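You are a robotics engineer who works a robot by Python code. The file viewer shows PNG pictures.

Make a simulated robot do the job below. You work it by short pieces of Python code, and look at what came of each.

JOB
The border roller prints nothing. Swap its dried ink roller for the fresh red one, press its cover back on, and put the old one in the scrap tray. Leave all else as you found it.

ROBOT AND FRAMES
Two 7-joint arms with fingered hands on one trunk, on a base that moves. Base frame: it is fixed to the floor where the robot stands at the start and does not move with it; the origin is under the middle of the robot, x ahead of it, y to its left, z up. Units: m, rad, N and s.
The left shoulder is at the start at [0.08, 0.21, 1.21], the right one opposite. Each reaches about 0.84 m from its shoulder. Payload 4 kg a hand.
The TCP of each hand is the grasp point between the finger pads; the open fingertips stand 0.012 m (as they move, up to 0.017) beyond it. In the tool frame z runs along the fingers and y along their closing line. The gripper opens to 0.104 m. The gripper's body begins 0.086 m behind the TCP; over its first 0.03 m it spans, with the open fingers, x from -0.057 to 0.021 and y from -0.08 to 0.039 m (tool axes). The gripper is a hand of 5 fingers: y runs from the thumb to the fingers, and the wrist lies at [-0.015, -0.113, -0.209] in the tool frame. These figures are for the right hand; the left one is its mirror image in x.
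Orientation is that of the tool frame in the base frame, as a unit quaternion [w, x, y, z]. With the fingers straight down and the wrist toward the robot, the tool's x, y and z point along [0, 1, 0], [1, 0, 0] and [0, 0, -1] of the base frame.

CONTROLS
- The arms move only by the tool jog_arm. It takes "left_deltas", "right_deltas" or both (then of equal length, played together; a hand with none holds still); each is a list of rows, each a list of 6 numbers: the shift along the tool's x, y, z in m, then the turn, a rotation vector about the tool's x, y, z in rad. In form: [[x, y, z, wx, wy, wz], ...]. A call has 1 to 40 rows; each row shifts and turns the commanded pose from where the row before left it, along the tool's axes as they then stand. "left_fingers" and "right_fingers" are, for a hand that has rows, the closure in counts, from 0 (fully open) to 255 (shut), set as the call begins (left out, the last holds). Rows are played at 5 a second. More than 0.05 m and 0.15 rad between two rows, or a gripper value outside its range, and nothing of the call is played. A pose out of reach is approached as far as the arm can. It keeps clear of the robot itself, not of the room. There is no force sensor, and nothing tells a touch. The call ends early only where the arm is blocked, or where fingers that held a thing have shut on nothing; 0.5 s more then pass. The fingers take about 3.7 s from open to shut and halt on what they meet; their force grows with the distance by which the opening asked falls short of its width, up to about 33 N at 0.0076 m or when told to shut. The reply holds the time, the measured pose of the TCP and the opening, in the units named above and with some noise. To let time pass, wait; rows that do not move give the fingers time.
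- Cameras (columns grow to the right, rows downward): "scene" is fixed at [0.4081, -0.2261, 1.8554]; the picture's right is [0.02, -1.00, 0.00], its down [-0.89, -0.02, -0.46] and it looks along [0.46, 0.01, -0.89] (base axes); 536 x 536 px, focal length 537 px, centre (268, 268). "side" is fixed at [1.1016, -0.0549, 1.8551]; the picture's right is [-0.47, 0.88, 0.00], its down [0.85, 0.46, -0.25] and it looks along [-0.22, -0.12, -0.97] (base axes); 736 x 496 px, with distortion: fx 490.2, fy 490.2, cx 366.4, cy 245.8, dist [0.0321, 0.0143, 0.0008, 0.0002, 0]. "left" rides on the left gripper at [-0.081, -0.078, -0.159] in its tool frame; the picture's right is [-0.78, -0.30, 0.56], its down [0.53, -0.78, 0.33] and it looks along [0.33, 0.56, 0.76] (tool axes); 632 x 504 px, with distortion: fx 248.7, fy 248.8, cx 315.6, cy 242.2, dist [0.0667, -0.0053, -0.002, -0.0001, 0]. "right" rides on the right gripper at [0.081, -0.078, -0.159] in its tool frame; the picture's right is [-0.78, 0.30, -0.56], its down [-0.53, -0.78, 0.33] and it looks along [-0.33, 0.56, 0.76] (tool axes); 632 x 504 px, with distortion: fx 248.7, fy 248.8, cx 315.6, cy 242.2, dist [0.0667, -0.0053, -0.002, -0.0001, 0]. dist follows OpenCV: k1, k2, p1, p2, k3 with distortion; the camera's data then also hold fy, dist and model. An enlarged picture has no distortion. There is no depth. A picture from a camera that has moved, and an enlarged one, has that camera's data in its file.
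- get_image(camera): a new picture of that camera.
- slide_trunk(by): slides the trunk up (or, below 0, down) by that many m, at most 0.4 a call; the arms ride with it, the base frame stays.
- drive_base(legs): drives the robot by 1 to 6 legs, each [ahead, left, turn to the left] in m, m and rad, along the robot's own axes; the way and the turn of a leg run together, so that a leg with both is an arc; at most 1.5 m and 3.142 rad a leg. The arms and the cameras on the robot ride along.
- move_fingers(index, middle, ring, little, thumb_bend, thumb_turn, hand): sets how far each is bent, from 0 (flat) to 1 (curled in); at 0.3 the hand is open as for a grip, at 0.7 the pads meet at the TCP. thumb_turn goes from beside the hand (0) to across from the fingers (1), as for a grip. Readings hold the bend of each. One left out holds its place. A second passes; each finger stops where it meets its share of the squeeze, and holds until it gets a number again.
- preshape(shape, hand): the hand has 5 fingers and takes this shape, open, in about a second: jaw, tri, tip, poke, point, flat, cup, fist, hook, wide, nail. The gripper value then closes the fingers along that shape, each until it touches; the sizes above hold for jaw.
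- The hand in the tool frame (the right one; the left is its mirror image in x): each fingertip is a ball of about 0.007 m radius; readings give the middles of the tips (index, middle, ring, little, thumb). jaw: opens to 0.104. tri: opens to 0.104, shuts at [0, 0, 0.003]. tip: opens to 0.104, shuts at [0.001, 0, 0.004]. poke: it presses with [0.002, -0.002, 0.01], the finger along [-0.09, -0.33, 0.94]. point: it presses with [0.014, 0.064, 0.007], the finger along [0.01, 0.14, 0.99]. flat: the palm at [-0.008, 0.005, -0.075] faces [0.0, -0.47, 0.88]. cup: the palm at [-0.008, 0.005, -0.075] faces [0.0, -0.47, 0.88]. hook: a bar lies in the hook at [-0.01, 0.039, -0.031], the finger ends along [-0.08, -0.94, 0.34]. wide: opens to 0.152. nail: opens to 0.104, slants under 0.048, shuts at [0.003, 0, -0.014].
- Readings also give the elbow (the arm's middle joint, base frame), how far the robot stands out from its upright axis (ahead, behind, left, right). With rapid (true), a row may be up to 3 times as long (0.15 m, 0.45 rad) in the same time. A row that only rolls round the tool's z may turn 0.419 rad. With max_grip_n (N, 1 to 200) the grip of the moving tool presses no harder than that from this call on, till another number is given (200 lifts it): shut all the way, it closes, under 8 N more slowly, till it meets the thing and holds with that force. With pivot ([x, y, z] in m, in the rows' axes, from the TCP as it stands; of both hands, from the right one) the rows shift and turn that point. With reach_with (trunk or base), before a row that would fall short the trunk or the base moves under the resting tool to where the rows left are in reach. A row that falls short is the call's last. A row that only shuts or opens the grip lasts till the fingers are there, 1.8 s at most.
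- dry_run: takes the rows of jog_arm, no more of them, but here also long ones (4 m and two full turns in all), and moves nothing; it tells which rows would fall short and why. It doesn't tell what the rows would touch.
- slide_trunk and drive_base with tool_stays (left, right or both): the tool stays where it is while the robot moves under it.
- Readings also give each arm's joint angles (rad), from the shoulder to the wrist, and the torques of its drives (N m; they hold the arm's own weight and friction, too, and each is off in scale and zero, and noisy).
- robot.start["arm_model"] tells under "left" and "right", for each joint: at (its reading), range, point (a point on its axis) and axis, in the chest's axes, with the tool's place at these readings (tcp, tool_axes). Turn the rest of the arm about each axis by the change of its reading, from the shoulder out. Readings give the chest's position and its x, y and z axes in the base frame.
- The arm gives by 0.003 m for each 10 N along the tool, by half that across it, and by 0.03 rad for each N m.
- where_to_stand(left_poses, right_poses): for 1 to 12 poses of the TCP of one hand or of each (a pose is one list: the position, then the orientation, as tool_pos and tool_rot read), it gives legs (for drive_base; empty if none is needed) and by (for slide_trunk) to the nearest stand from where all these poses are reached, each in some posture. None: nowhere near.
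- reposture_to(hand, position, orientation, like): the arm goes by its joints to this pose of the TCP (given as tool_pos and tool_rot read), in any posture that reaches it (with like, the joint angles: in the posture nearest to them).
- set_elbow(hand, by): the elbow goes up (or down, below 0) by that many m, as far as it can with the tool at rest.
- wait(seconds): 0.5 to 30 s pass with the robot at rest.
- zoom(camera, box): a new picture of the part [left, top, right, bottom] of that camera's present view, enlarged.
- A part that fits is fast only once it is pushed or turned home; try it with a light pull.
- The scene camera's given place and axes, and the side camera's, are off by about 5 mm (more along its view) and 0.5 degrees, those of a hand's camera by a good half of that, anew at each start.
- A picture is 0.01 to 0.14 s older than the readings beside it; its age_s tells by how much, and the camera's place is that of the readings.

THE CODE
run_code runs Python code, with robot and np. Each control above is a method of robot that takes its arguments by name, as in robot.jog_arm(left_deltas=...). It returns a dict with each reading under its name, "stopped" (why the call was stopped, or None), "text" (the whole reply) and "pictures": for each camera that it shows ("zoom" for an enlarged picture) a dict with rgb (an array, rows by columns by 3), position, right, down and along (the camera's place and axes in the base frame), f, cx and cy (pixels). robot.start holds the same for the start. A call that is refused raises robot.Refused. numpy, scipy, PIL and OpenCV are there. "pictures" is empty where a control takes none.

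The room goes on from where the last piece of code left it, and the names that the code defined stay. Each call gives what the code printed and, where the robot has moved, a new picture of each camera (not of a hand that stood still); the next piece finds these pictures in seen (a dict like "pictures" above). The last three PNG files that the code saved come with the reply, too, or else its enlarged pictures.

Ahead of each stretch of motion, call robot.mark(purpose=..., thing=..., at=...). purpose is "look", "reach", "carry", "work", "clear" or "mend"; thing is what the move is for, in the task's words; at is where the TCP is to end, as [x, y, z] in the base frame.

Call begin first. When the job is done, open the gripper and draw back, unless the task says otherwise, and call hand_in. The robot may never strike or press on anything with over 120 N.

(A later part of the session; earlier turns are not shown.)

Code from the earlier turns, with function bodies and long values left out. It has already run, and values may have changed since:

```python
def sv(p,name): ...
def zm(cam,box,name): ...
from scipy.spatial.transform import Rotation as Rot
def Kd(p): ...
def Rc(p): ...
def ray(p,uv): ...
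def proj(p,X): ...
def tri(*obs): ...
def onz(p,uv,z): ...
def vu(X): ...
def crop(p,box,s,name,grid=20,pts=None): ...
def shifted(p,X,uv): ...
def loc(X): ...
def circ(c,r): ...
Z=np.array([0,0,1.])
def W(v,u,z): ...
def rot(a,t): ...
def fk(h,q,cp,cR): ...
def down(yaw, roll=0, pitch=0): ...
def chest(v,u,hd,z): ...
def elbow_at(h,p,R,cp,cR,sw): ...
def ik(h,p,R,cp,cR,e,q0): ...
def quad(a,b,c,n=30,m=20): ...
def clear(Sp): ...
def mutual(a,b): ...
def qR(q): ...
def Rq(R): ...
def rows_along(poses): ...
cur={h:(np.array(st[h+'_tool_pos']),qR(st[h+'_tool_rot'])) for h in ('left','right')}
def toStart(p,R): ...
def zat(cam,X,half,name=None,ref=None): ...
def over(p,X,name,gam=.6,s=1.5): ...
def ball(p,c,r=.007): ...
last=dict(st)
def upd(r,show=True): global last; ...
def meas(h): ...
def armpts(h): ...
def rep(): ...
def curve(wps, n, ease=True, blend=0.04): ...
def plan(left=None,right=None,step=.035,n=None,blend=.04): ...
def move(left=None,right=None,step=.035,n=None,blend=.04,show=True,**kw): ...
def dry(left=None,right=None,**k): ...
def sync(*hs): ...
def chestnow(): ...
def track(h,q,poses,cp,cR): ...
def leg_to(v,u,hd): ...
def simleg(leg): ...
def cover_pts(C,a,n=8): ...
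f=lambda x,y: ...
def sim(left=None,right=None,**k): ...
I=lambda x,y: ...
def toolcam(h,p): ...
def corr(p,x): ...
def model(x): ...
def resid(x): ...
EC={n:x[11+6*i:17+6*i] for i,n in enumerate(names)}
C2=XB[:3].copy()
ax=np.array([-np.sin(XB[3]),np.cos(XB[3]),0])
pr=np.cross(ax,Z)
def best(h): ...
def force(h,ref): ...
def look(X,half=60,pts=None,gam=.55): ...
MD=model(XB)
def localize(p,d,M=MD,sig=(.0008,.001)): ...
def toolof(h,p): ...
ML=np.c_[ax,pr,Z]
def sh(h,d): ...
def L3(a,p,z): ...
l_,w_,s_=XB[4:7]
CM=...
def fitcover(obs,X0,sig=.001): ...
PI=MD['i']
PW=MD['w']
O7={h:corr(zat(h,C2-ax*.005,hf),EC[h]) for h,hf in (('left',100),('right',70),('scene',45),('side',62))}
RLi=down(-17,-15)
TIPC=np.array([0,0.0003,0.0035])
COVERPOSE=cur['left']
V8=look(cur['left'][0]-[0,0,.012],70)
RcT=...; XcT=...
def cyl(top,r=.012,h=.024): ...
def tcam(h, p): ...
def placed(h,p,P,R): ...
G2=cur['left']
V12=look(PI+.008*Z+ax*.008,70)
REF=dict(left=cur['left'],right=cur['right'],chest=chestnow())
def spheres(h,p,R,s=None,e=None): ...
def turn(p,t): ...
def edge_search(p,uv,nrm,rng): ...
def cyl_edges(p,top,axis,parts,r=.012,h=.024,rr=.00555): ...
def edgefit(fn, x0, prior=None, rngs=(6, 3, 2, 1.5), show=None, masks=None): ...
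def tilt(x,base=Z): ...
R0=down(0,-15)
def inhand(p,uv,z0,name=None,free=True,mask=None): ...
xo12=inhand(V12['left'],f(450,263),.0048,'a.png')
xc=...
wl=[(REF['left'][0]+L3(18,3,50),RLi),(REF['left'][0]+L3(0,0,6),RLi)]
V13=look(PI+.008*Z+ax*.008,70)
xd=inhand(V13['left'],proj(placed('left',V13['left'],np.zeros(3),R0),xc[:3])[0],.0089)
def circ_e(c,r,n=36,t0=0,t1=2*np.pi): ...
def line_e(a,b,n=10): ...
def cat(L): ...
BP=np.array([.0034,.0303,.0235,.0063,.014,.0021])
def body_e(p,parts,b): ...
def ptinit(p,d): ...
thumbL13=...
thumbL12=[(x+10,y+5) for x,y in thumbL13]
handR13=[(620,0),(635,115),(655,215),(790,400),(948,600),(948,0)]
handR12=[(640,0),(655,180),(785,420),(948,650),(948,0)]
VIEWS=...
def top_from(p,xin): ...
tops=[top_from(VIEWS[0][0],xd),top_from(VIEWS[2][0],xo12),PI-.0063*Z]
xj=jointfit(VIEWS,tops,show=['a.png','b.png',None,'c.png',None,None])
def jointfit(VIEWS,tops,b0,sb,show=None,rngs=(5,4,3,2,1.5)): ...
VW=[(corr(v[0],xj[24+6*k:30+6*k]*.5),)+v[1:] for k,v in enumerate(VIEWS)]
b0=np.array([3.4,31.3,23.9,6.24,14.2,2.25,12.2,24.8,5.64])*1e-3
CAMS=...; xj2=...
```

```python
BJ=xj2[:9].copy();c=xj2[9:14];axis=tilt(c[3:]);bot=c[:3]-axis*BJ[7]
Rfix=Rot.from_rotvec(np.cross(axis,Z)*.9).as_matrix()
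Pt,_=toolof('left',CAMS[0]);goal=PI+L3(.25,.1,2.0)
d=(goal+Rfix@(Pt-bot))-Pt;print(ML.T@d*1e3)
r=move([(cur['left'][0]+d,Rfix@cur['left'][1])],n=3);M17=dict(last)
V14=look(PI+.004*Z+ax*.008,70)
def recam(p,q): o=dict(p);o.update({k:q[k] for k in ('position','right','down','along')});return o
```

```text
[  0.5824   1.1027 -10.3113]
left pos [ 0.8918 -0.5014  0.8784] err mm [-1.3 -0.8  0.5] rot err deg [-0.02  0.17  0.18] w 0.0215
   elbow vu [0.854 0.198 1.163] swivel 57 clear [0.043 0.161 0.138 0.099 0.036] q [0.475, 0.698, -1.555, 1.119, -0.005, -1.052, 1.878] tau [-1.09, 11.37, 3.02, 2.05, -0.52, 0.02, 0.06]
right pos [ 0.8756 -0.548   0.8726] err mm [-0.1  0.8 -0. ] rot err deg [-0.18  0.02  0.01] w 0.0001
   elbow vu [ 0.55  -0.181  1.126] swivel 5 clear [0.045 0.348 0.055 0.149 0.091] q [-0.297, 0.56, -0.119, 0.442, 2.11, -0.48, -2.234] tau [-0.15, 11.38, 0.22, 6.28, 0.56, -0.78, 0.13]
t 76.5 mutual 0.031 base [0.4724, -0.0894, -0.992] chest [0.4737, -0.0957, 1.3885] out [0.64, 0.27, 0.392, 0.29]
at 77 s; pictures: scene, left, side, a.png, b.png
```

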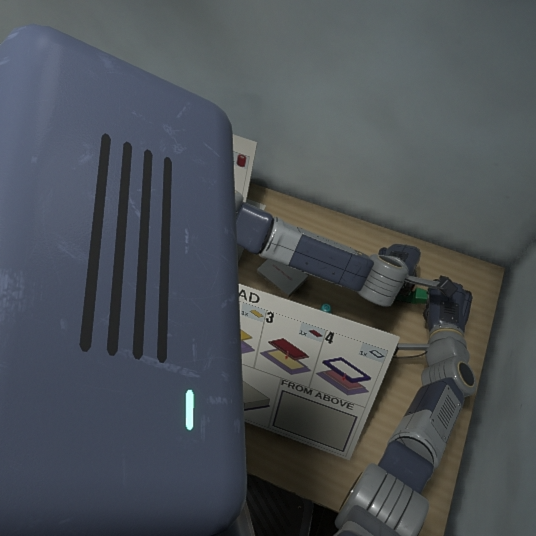

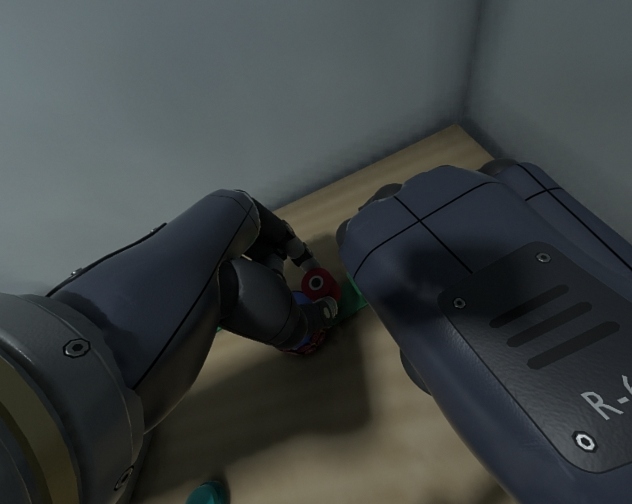

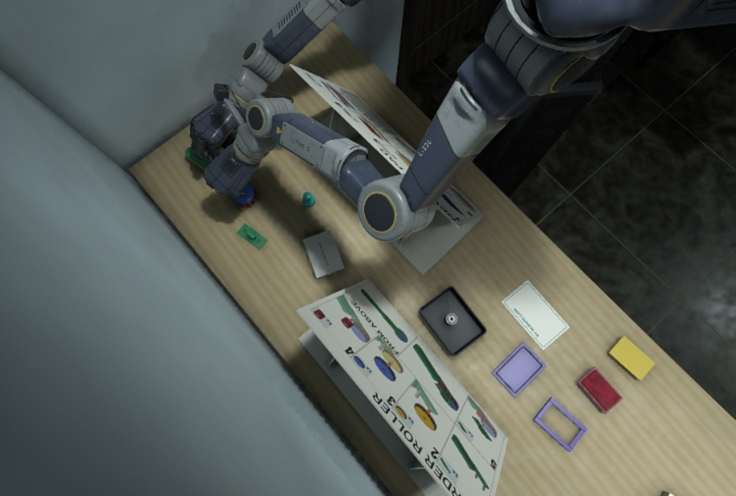

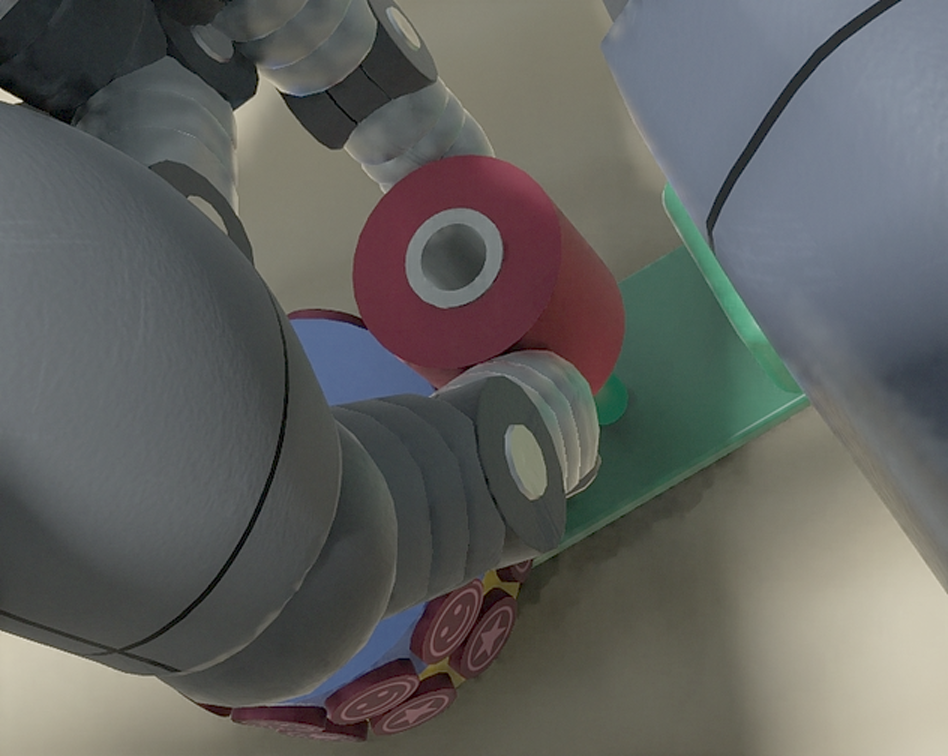

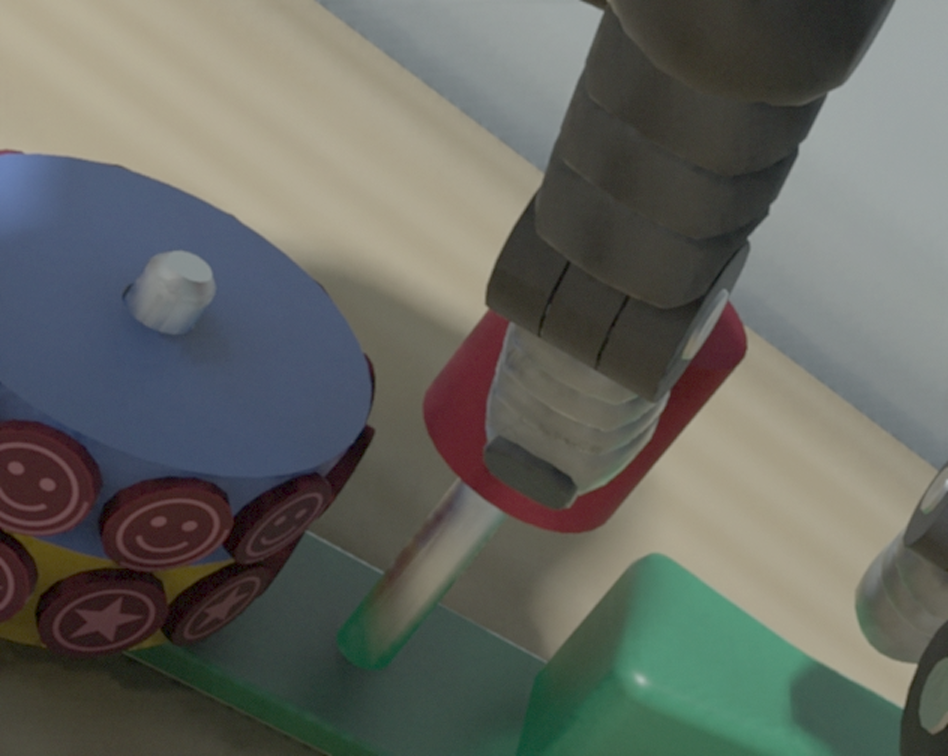

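```python
BP=BJ[:6].copy()
Pn=Pt+d;Rn=Rfix@toolof('left',CAMS[0])[1]
ql=ptinit(placed('left',V14['left'],Pn,Rn),dict(f=f(603.5,400)))
VW=[(ql,'fwe',0,'trbs',[[(x+13,y+8) for x,y in thumbL13],[(600,0),(600,50),(660,215),(800,400),(948,600),(948,0)]]),
(recam(V14['right'],CAMS[1]),'Wfpwe',0,'bs',[[(600,0),(485,295),(480,465),(520,505),(580,512),(672,420),(752,245),(900,0)]])]
xj3,CAMS3=jointfit(VW,[goal+BJ[7]*Z],BJ,np.ones(9)*1e-5,show=['c.png',None])
c=xj3[9:14];bot=c[:3]-tilt(c[3:])*BJ[7];e=ML.T@(bot-PI)*1e3-[.25,.1,0];print(e)
if np.hypot(e[0],e[1])<.9:
    robot.mark(purpose='work',thing='slide the fresh red ink roller onto its pin',at=G2[0].tolist())
    r=move([sh('left',L3(-e[0],-e[1],-1.5)),sh('left',L3(-e[0],-e[1],-14))],n=5,blend=.001);print(force('left',M17),last['left_fingertips'])
    V15=look(PI+ax*.008,70)
    xe=inhand(V15['left'],proj(placed('left',V15['left'],np.zeros(3),R0),xd[:3])[0],.0087)
```

```text
loc [ 0.3  0.1 -0.  -0.   0.  -0. ] [0. 0.]
body [ 3.39 31.56 23.68  6.19 13.8   2.34 12.11 24.89  5.61] 0.4403963079988159
0 bottom rel pin (a,p,z) [-0.15  0.27  1.48] tilt a,p [0.01 0.15] sd [0.07 0.04 0.07]
[-0.4039  0.1677  1.478 ]
left pos [ 0.892  -0.5013  0.8631] err mm [-1.  -1.1 -0.8] rot err deg [-0.02  0.17  0.18] w 0.0215
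   elbow vu [0.849 0.194 1.158] swivel 57 clear [0.036 0.162 0.138 0.099 0.021] q [0.449, 0.684, -1.546, 1.063, -0.023, -1.014, 1.899] tau [-0.78, 11.57, 3.07, 2.25, -0.44, 0.06, 0.01]
right pos [ 0.8756 -0.5479  0.8726] err mm [-0.1  0.9 -0. ] rot err deg [-0.18  0.02  0.01] w 0.0001
   elbow vu [ 0.55  -0.181  1.126] swivel 5 clear [0.045 0.348 0.055 0.149 0.091] q [-0.297, 0.56, -0.119, 0.442, 2.11, -0.48, -2.236] tau [0.0, 11.66, 0.5, 5.95, 0.6, -0.82, 0.13]
t 77.9 mutual 0.031 base [0.4724, -0.0894, -0.992] chest [0.4737, -0.0957, 1.3885] out [0.639, 0.27, 0.386, 0.29]
[ 0.3372 -0.2679 -0.4172] [[0.0, 0.0168, 0.0039], [0.0087, -0.0016, -0.0587], [0.025, -0.0043, -0.0651], [0.0373, -0.0047, -0.0704], [-0.001, -0.0174, 0.0025]]
top mm [-1.42 -1.95  9.13] tilt deg [ 1.54 -0.53] ring 5.55 sd [0.07 0.03 0.15 2.15 1.44 0.03] 0.48
at 78 s; pictures: scene, left, side, c.png, a.png, b.png
```

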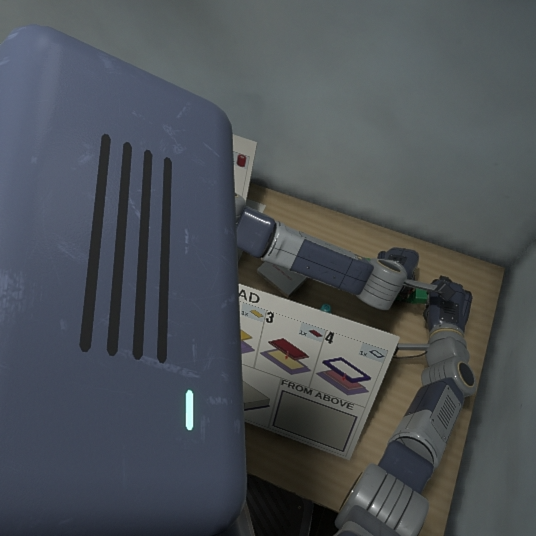

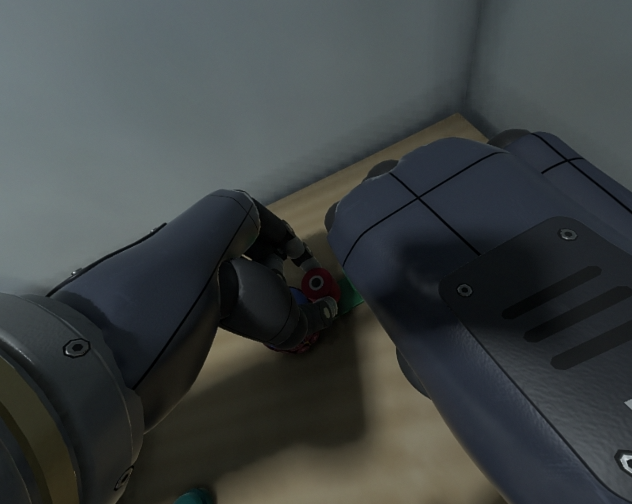

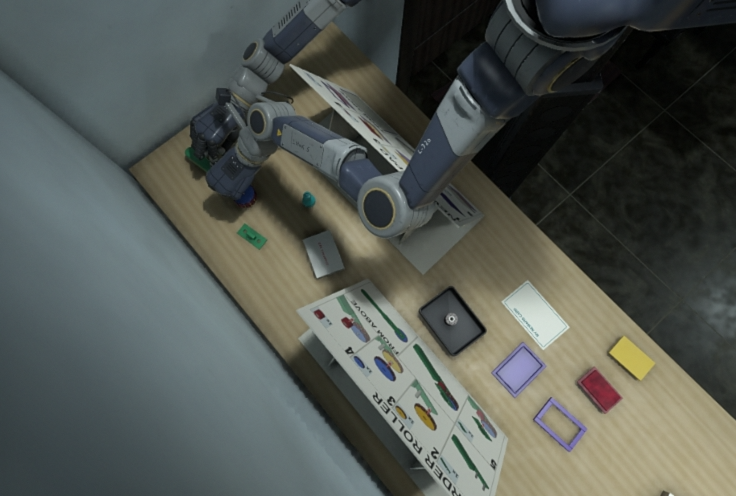

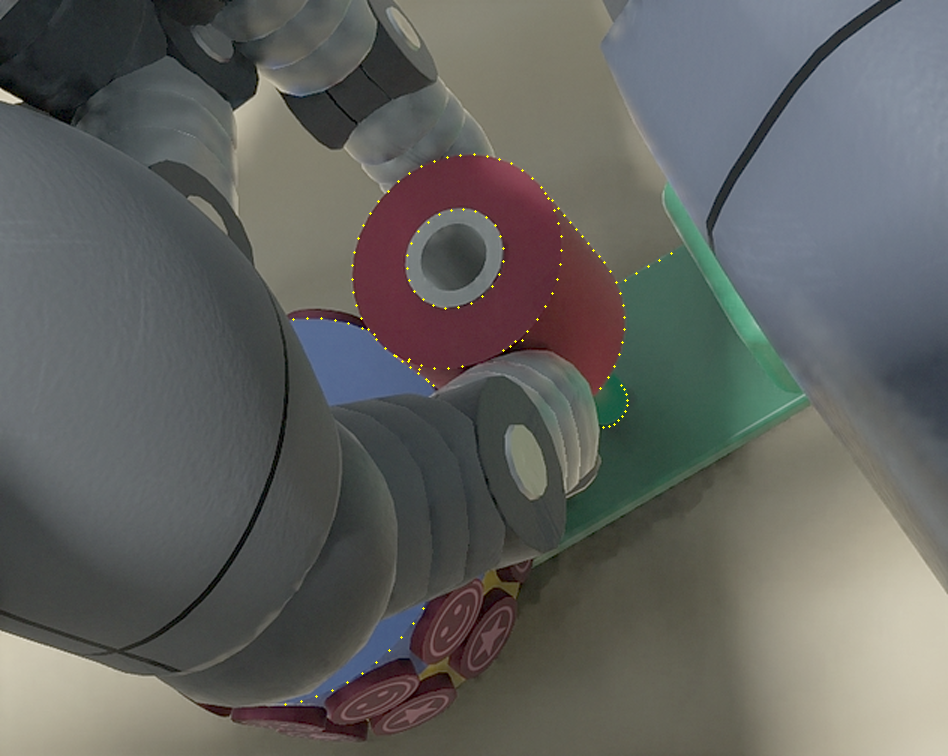

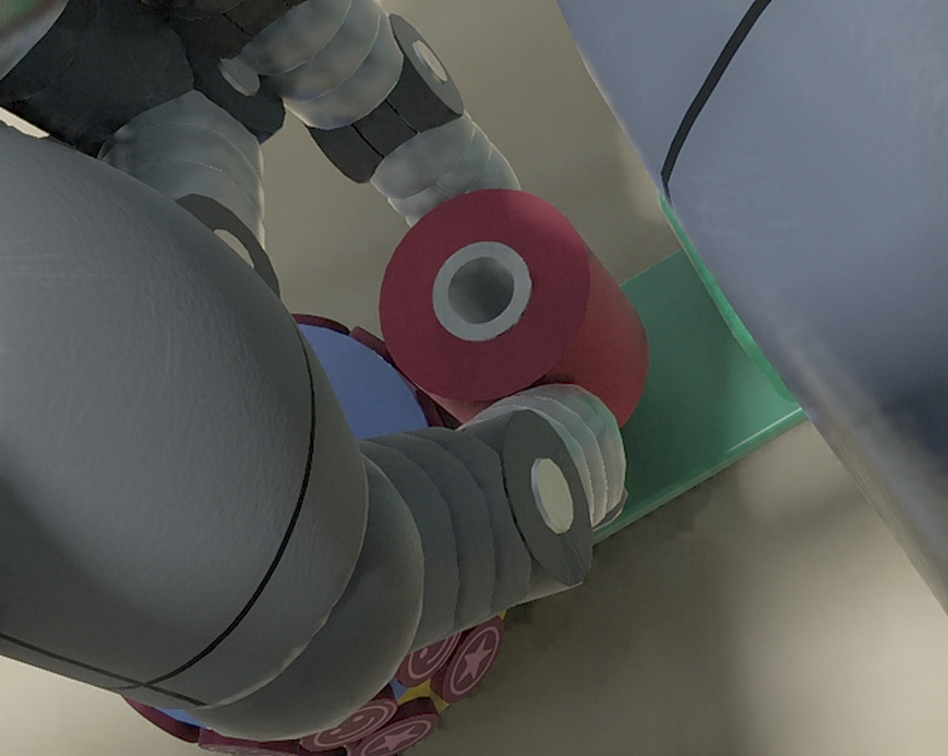

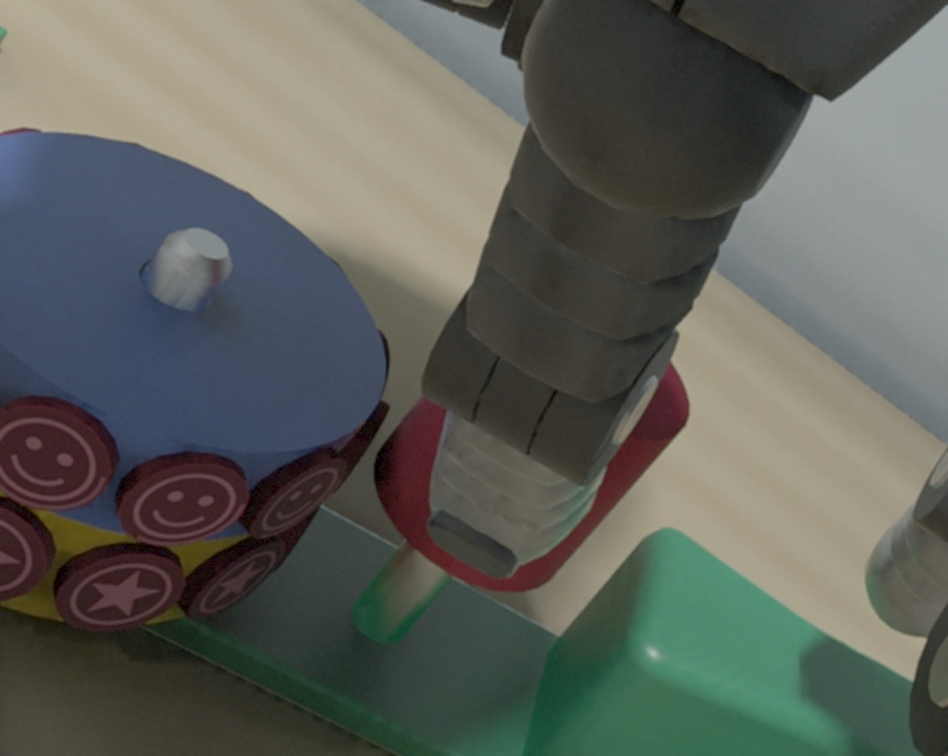

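```python
wl=[sh('left',L3(0,0,-20))];sim(wl,n=5)
SL=spheres('left',*wl[0]);SRr=spheres('right',*meas('right'),*armpts('right')[:2]);print([mutual(SL[i:i+1],SRr).round(3) for i in range(len(SL))])
if mutual(SL,SRr)>.012:
    r=move(wl,n=5);print(force('left',M17),last['left_fingertips'])
    V16=look(PI-.008*Z+ax*.008,70)
    xe=inhand(V16['left'],proj(placed('left',V16['left'],np.zeros(3),R0),xd[:3])[0],.0087)
```

```text
left n 5 clear [0.032 0.158 0.14  0.098 0.002] sw 58 q [ 0.41  0.67 -1.54  0.98 -0.04 -0.96  1.93] margin [1.42 1.48 1.02 0.95 2.82 0.99 1.07]
right n 5 clear [0.046 0.348 0.054 0.148 0.092] sw 5 q [-0.29  0.57 -0.12  0.43  2.1  -0.48 -2.23] margin [1.58 1.6  2.44 0.4  0.76 1.52 0.77]
mutual [0.033 0.033 0.034 0.034 0.033 0.031]
[np.float64(0.038), np.float64(0.044), np.float64(0.054), np.float64(0.032), np.float64(0.045), np.float64(0.071), np.float64(0.07), np.float64(0.078), np.float64(0.036), np.float64(0.033), np.float64(0.045), np.float64(0.098), np.float64(0.086), np.float64(0.085), np.float64(0.055), np.float64(0.036), np.float64(0.071), np.float64(0.086)]
left pos [ 0.893  -0.5018  0.8444] err mm [-0.  -1.6  0.5] rot err deg [-0.02  0.17  0.18] w 0.0213
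   elbow vu [0.845 0.189 1.156] swivel 58 clear [0.032 0.165 0.138 0.098 0.002] q [0.41, 0.679, -1.557, 0.981, -0.033, -0.956, 1.946] tau [-0.63, 10.57, 2.49, 1.78, -0.24, 0.08, -0.04]
right pos [ 0.8755 -0.5478  0.8727] err mm [-0.2  1.   0.1] rot err deg [-0.18  0.02  0.01] w 0.0001
   elbow vu [ 0.551 -0.185  1.125] swivel 8 clear [0.046 0.348 0.055 0.149 0.092] q [-0.297, 0.562, -0.117, 0.438, 2.112, -0.482, -2.239] tau [-0.14, 12.06, 0.5, 5.68, 0.62, -0.83, 0.1]
t 79.3 mutual 0.031 base [0.4724, -0.0894, -0.992] chest [0.4735, -0.0955, 1.3889] out [0.639, 0.27, 0.379, 0.29]
[0.3657 0.079  2.1745] [[0.0, 0.0168, 0.0039], [0.0087, -0.0016, -0.0587], [0.025, -0.0043, -0.0651], [0.0373, -0.0047, -0.0704], [-0.001, -0.0168, 0.0018]]
top mm [-1.22 -1.88  9.45] tilt deg [1.81 0.85] ring 5.57 sd [0.07 0.04 0.15 1.96 1.6  0.03] 0.49
at 79 s; pictures: scene, left, side, a.png, b.png
```

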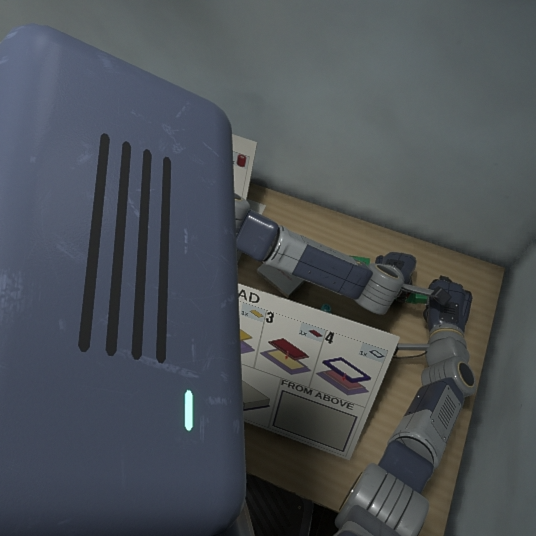

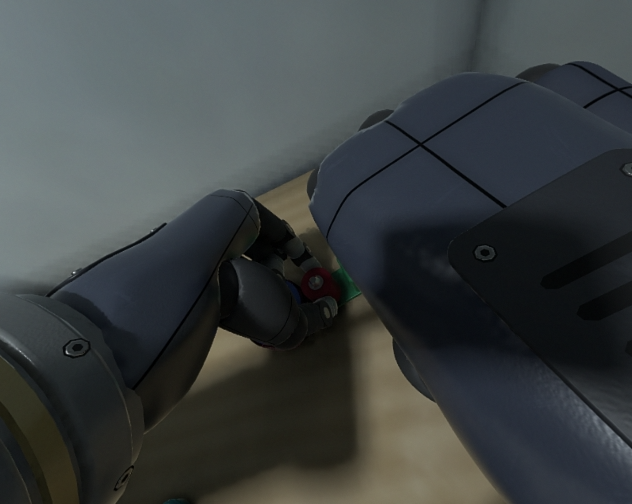

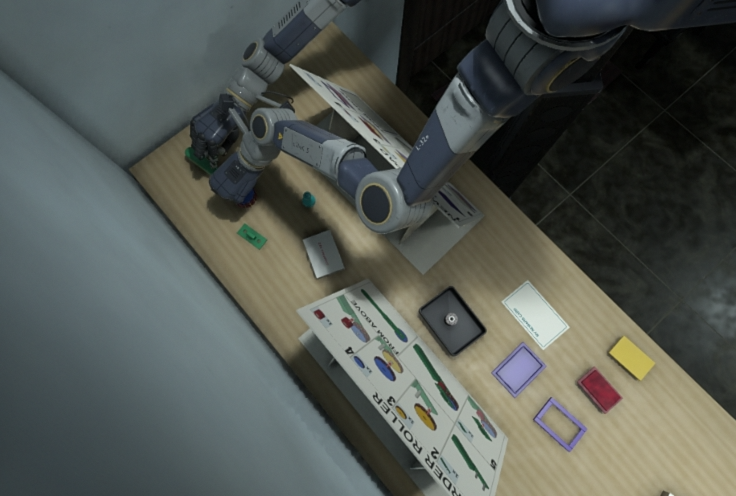

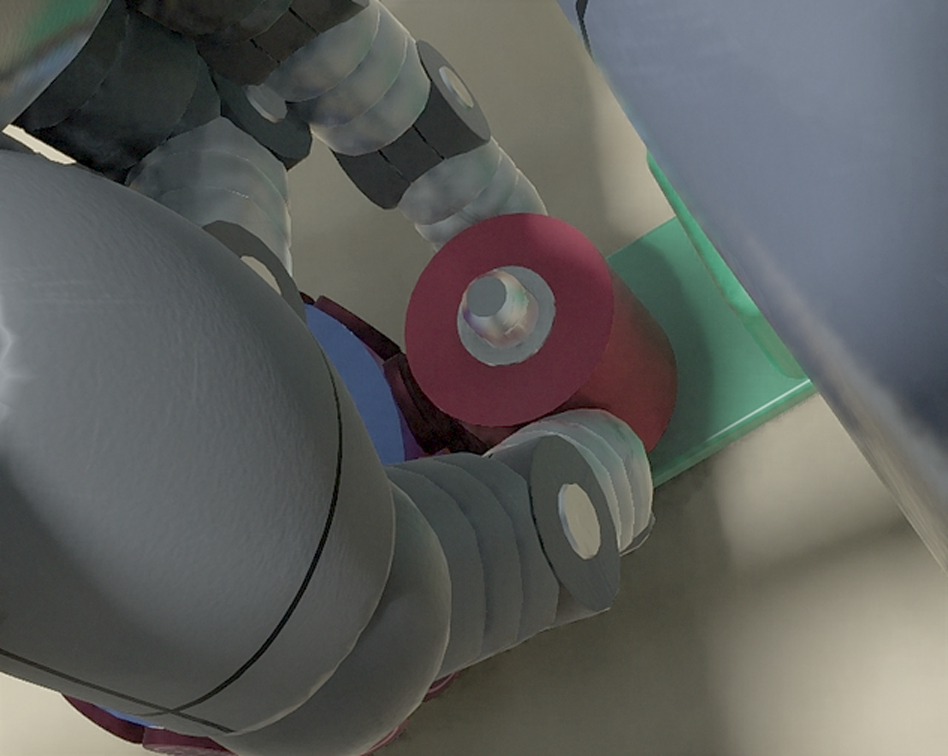

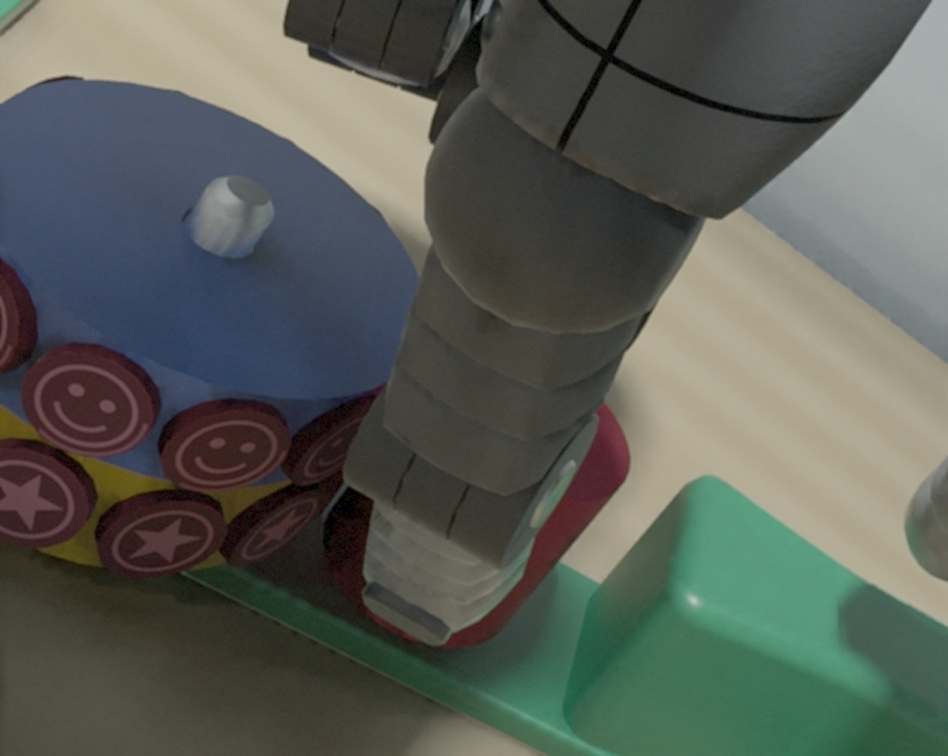

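```python
robot.mark(purpose='clear',thing='fresh red ink roller on its pin',at=cur['left'][0].tolist())
r=move([cur['left']],n=1,left_fingers=168,show=False);print(last['left_gripper_width'])
cur['left']=(cur['left'][0]+[-.0007,-.0009,0],cur['left'][1])
Rcv_=down(-7.7,-12);pcv=np.r_[XcT[:2]+[.0015,0],.827+.0085]-Rcv_@TIPC
robot.mark(purpose='reach',thing='cover of the border roller',at=pcv.tolist())
wl=[sh('left',[0,0,.038]),(pcv+[0,0,.055],Rcv_),(pcv+[0,0,.018],Rcv_)];sim(wl+[(pcv,Rcv_)],step=.02,blend=.012)
r=move(wl,step=.02,blend=.012);M18=dict(last)
O17={h:corr(zat(h,C2-ax*.005,hf),EC[h]) for h,hf in (('left',90),('right',70),('scene',45))}
V17=look(XcT,70,cover_pts(XcT,RcT@ML))
over(O17['right'],None,'c.png')
```

```text
0.0369
left n 14 clear [ 0.018  0.137  0.139  0.064 -0.003] sw 57 q [ 0.83  0.63 -1.69  1.14 -0.06 -0.99  1.86] margin [0.97 1.46 0.87 0.94 2.8  0.88 1.06]
right n 14 clear [0.046 0.348 0.054 0.148 0.092] sw 5 q [-0.29  0.57 -0.12  0.43  2.11 -0.48 -2.23] margin [1.58 1.6  2.44 0.39 0.76 1.52 0.77]
mutual [0.031 0.033 0.032 0.033 0.043 0.058 0.074 0.09  0.101 0.112 0.115 0.103 0.091 0.085 0.083]
left pos [ 0.9684 -0.4061  0.8558] err mm [-0.  -0.9 -1.1] rot err deg [-0.09 -0.12 -0.11] w 0.0371
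   elbow vu [0.83  0.271 1.15 ] swivel 56 clear [0.02  0.141 0.234 0.063 0.014] q [0.874, 0.635, -1.698, 1.211, -0.051, -1.033, 1.831] tau [-0.44, 9.6, 2.75, 2.73, -0.45, 0.06, 0.01]
right pos [ 0.8757 -0.5477  0.8725] err mm [-0.   1.1 -0.1] rot err deg [ 0.01  0.19 -0.03] w 0.0001
   elbow vu [ 0.551 -0.185  1.125] swivel 8 clear [0.047 0.348 0.054 0.148 0.092] q [-0.297, 0.562, -0.117, 0.44, 2.11, -0.48, -2.236] tau [-0.11, 11.91, 0.53, 5.82, 0.57, -0.83, 0.06]
t 83.8 mutual 0.092 base [0.4724, -0.0894, -0.992] chest [0.4739, -0.0953, 1.3886] out [0.639, 0.27, 0.439, 0.29]
at 84 s; pictures: scene, left, side, a.png, b.png, c.png
```

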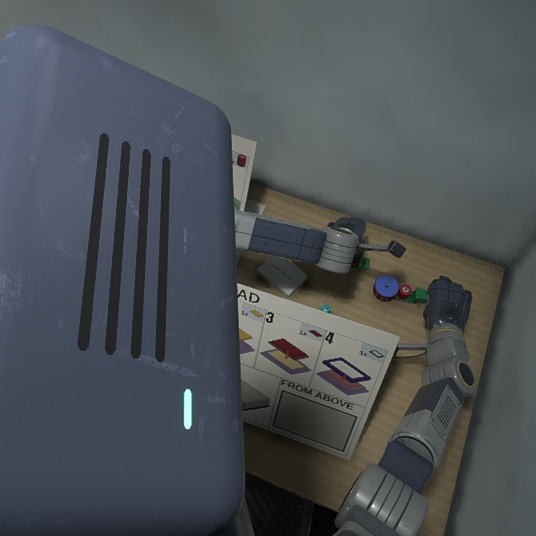

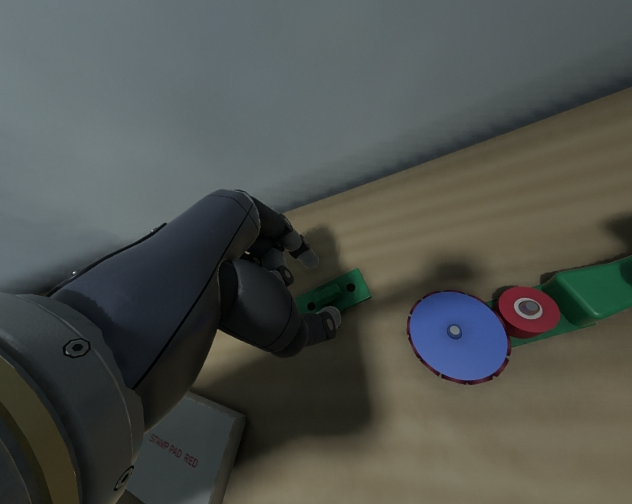

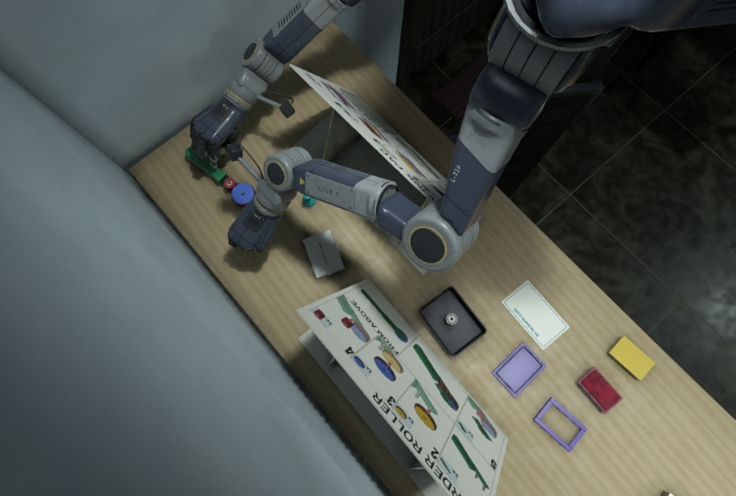

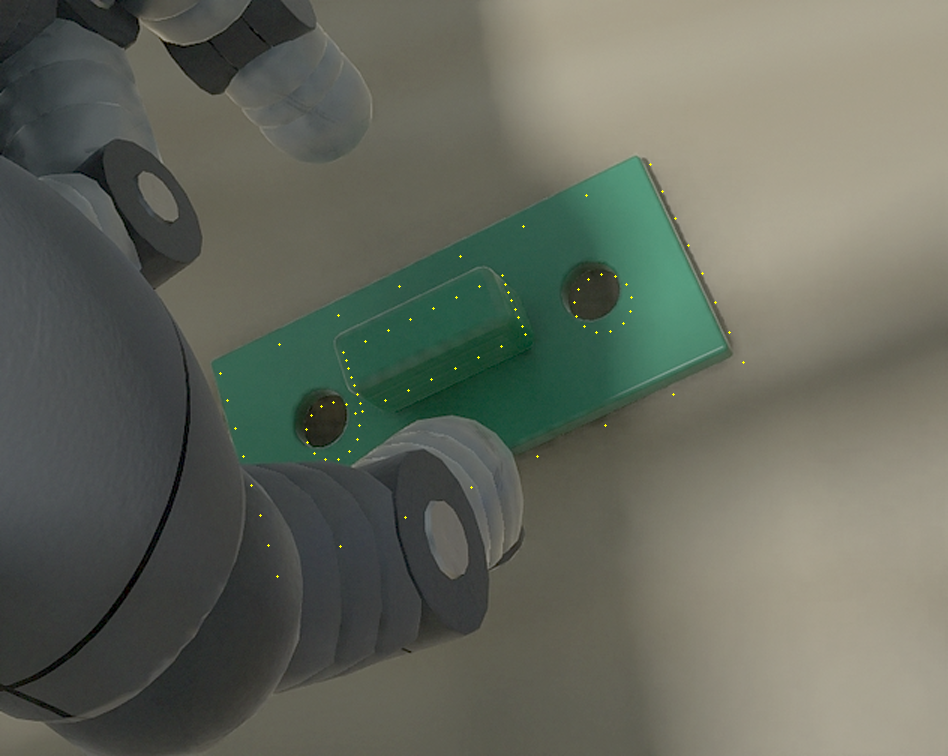

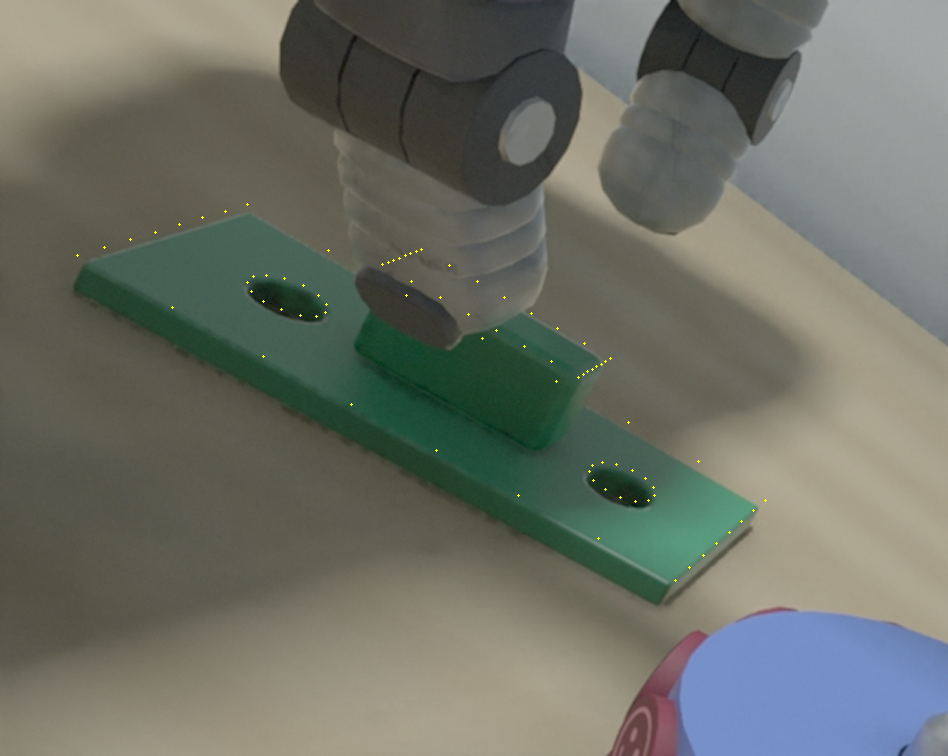

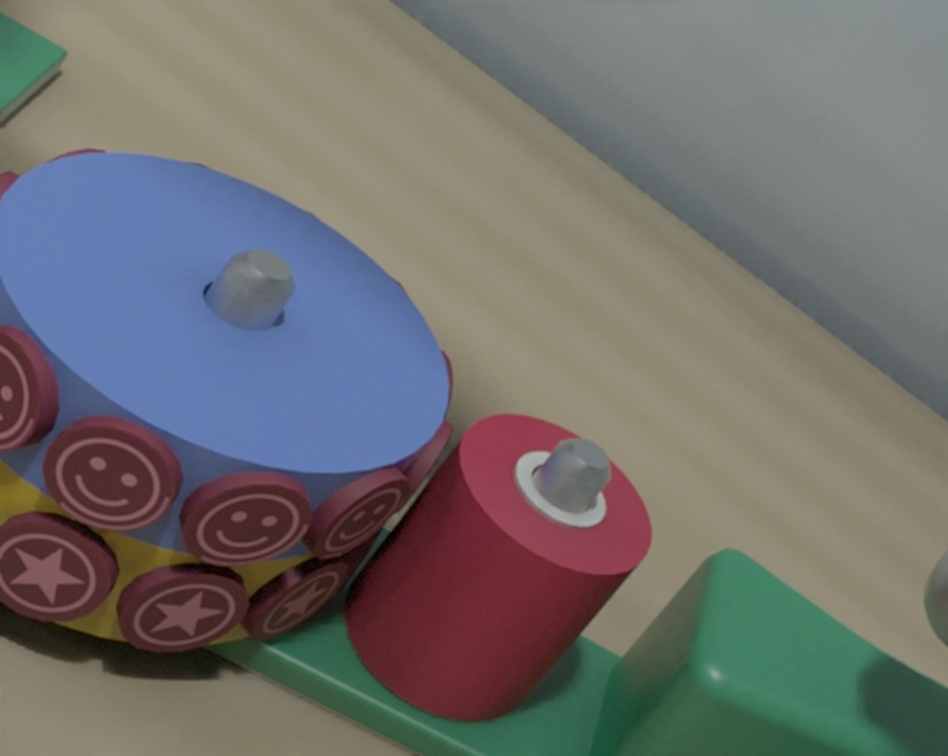

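```python
r=robot.set_elbow(hand='left',by=0.045);upd(r)
V18=look(XcT,70);M18=dict(last)
def cover_e(p,C,M,parts,d):
    l,w,s,rh,tc=d;L=[];P=lambda *v:C+M@np.array(v)
    c=M.T@(p['position']-C)
    def seg(a,b,n): L.append(line_e(P(*a),P(*b),n))
    # outline: far edges at top, near edges at bottom
    for sg in (-1,1):
        z=-tc if c[1]*sg>w else 0
        if z==0 or 'b' in parts: seg((-l,sg*w,z),(l,sg*w,z),24)
        z=-tc if c[0]*sg>l else 0
        if z==0 or 'b' in parts: seg((sg*l,-w,z),(sg*l,w,z),12)
        t=np.linspace(0,2*np.pi,20,endpoint=False);rad=np.c_[np.cos(t),np.sin(t),0*t]
        if 'h' in parts: L.append((C+([sg*s,0,0]+rh*rad)@M.T,np.cross(Z,rad)@M.T))
    return cat(L)
CD=np.array([l_,w_,s_,.0037,.003])
Pb,Rb=best('left');print(Pb-cur['left'][0])
```

```text
left pos [ 0.9683 -0.4059  0.8555] err mm [-0.1 -0.7 -1.4] rot err deg [-0.11 -0.28 -0.1 ] w 0.0371
   elbow vu [0.882 0.265 1.198] swivel 78 clear [0.081 0.133 0.235 0.064 0.014] q [0.794, 0.843, -1.955, 1.208, 0.127, -1.021, 2.087] tau [-0.77, 11.29, 4.09, 1.63, -0.3, -0.1, 0.0]
right pos [ 0.8759 -0.5479  0.8728] err mm [0.2 0.9 0.2] rot err deg [-0.1   0.09  0.03] w 0.0001
   elbow vu [ 0.551 -0.18   1.127] swivel 5 clear [0.045 0.348 0.055 0.148 0.092] q [-0.298, 0.564, -0.112, 0.431, 2.115, -0.483, -2.246] tau [0.24, 11.42, -0.19, 6.47, 0.5, -0.78, 0.16]
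t 84.8 mutual 0.092 base [0.4724, -0.0894, -0.992] chest [0.4736, -0.095, 1.3909] out [0.64, 0.27, 0.457, 0.29]
[ 0.0003 -0.0005 -0.0008]
at 85 s; pictures: scene, side, a.png, b.png
```

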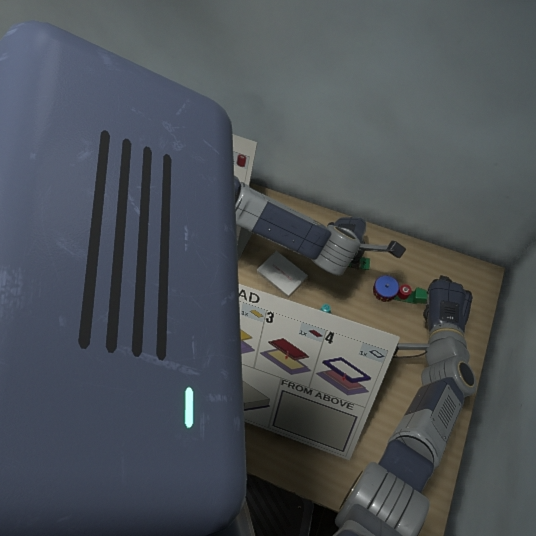

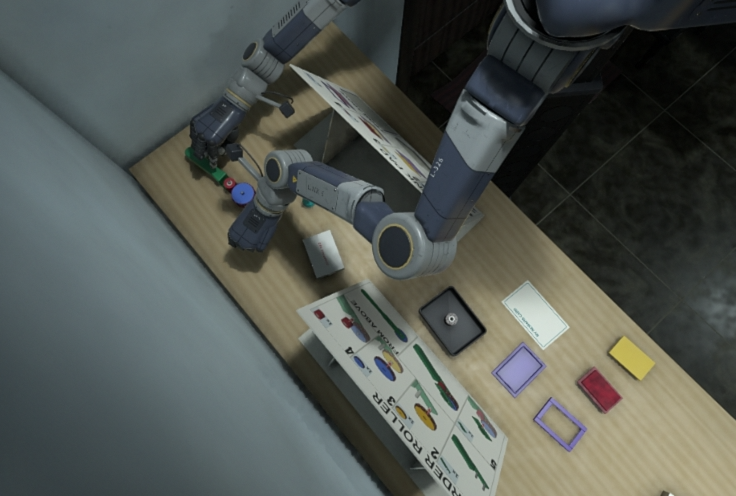

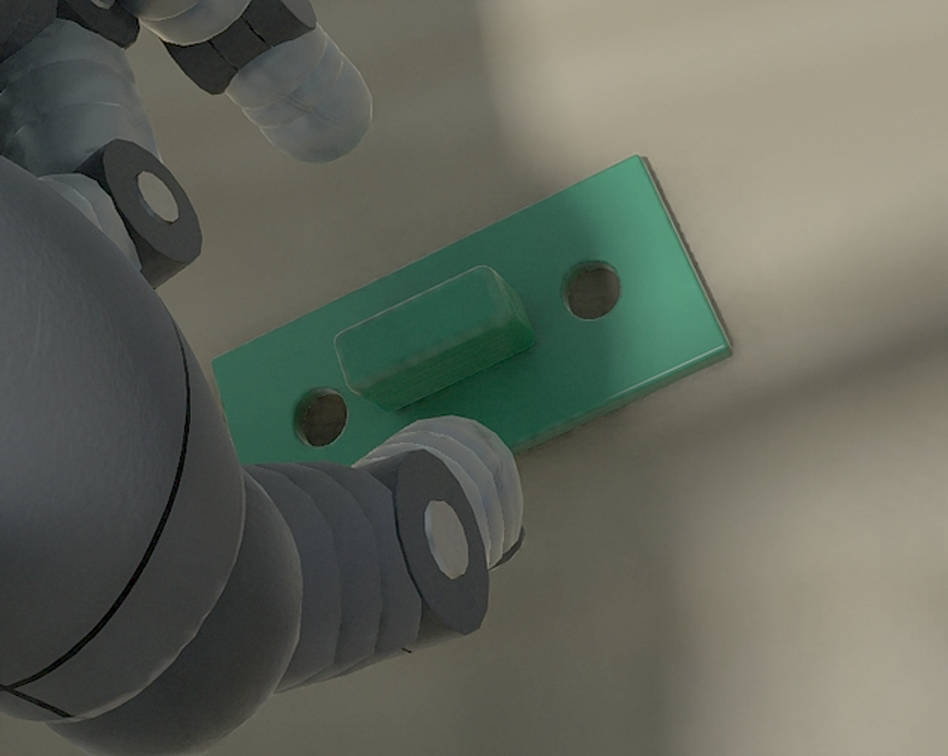

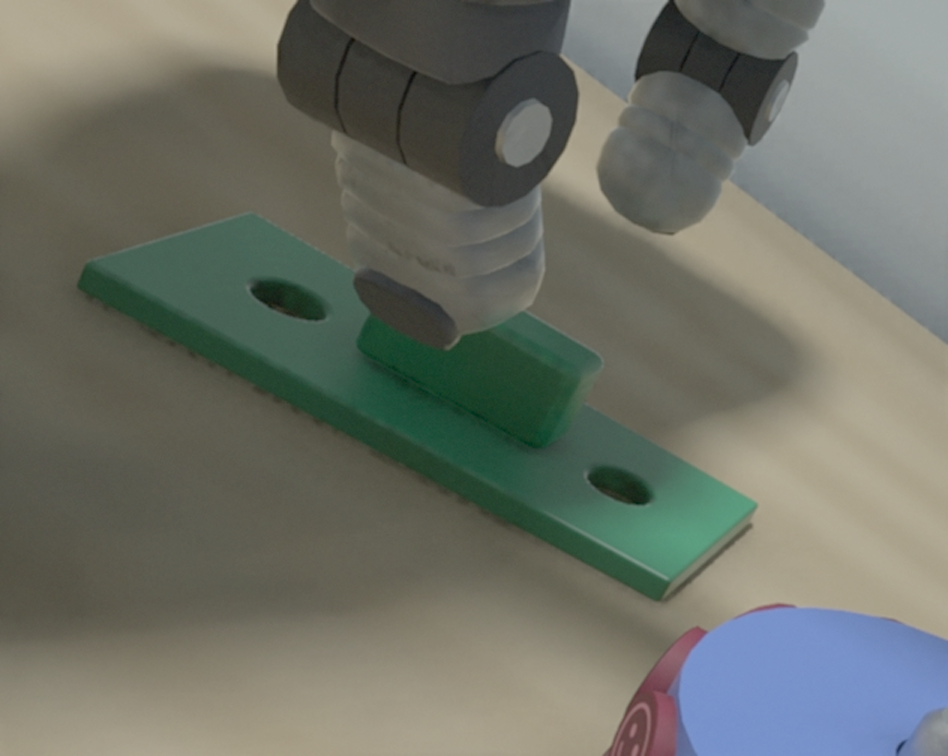

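```python
cur['left']=(cur['left'][0]+[0,-.0006,-.0008],cur['left'][1])
q18=placed('left',V18['left'],*cur['left'])
dl=dict(c1=f(211,360),c3=f(638,154),c4=f(727,346),hi=f(591,290),hw=f(320,416.5))
X18,R18=fitcover([(q18,dl)],XcT,sig=1e-6);print('mono: tcp-cover',ML.T@(cur['left'][0]-X18)*1e3)
q8=placed('left',V8['left'],*COVERPOSE)
X8,_=fitcover([(q8,dict(c3=f(638,128),c4=f(755,329),hi=f(603,283),c1=f(240,414),hw=f(349,457)))],XcT,sig=1e-6);print('mono at release',ML.T@(COVERPOSE[0]-X8)*1e3)
# right camera: thumb and index against the cover
dr=dict(c1=f(249,212),c2=f(86,263),c3=f(758,506),c4=f(669,580),hi=f(620,485),hw=f(289,299),b2=f(76,287),b4=f(660,601))
M18c={k:X18+R18@ML@np.array(v) for k,v in CM.items()}
qr=localize(V18['right'],dr,M18c,sig=(.003,.001))
ti,e_=tri((q18,f(320,108)),(qr,f(662,171)));print('index tip rel cover',ML.T@(ti-X18)*1e3,e_,'in tool',cur['left'][1].T@(ti-cur['left'][0])*1e3,last['left_fingertips'])
tt,e_=tri((q18,f(447,538.5)),(qr,f(523.5,132.5)));print('thumb rivet in tool',cur['left'][1].T@(tt-cur['left'][0])*1e3,e_)
```

```text
cover [ 0.9681 -0.4056  0.8257] rot about (a,p,z) deg [1.27 0.03 3.67] cam shifts [0. 0. 0.] res [ 0.   0.   0.   0.1  0.1 -0.1  0.2  0.2  0.3 -0.1 -0.6 -0.1 -0. ]
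mono: tcp-cover [-0.0709  0.3558 30.3811]
cover [ 0.9663 -0.4067  0.8255] rot about (a,p,z) deg [-1.46  0.07  3.61] cam shifts [ 0. -0.  0.] res [ 0.  -0.   0.  -0.  -0.3 -1.3 -0.5  1.5  0.7 -0.7 -1.   0.6  1.2]
mono at release [ 1.5217  2.3437 13.0147]
loc [ 0.6 -1.8 -0.1 -0.7 -0.   0.6] [ 0.8  1.7 -0.1 -1.6 -0.3  0.4  0.7  0.8 -0.3  1.6 -0.3  1.5  0.1 -2.9 -0.6 -1. ]
index tip rel cover [-0.2189 23.0735 30.1499] [0.0003 0.0003] in tool [-1.6197 22.6542  0.5807] [[-0.0003, 0.0253, 0.0036], [0.0084, -0.0042, -0.0479], [0.025, -0.0061, -0.0554], [0.036, -0.0084, -0.0622], [0.0001, -0.025, 0.0034]]
thumb rivet in tool [ -9.0344 -35.804  -18.5708] [0. 0.]
at 85 s; pictures: none, as the robot has not moved
```

```python
r=move([sh('left',L3(.2,1.8,-21))],n=4,left_fingers=212);print(force('left',M18),last['left_fingertips']);M19=dict(last)
V19=look(XcT+.005*Z,70)
```

```text
left pos [ 0.9716 -0.4063  0.8362] err mm [ 1.4 -0.4  1.1] rot err deg [-0.09 -0.12 -0.11] w 0.0195
   elbow vu [0.876 0.258 1.188] swivel 77 clear [ 0.076  0.128  0.235  0.06  -0.006] q [0.761, 0.805, -1.941, 1.117, 0.101, -0.965, 2.1] tau [-0.68, 12.16, 3.43, 1.41, -0.4, -0.15, 0.06]
right pos [ 0.8758 -0.5478  0.8726] err mm [ 0.1  1.  -0. ] rot err deg [-0.1   0.09  0.03] w 0.0001
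   elbow vu [ 0.551 -0.18   1.127] swivel 5 clear [0.045 0.348 0.055 0.148 0.092] q [-0.298, 0.564, -0.113, 0.431, 2.115, -0.483, -2.246] tau [-0.15, 11.71, 0.42, 6.24, 0.54, -0.83, 0.11]
t 86.1 mutual 0.08 base [0.4724, -0.0894, -0.992] chest [0.4736, -0.095, 1.3909] out [0.639, 0.27, 0.447, 0.29]
[-0.6436  0.2103  0.6044] [[0.0005, 0.0143, 0.0039], [0.0091, -0.0021, -0.0473], [0.025, -0.0061, -0.0554], [0.036, -0.0084, -0.0622], [-0.0011, -0.0166, 0.0028]]
at 86 s; pictures: scene, left, side, a.png, b.png
```

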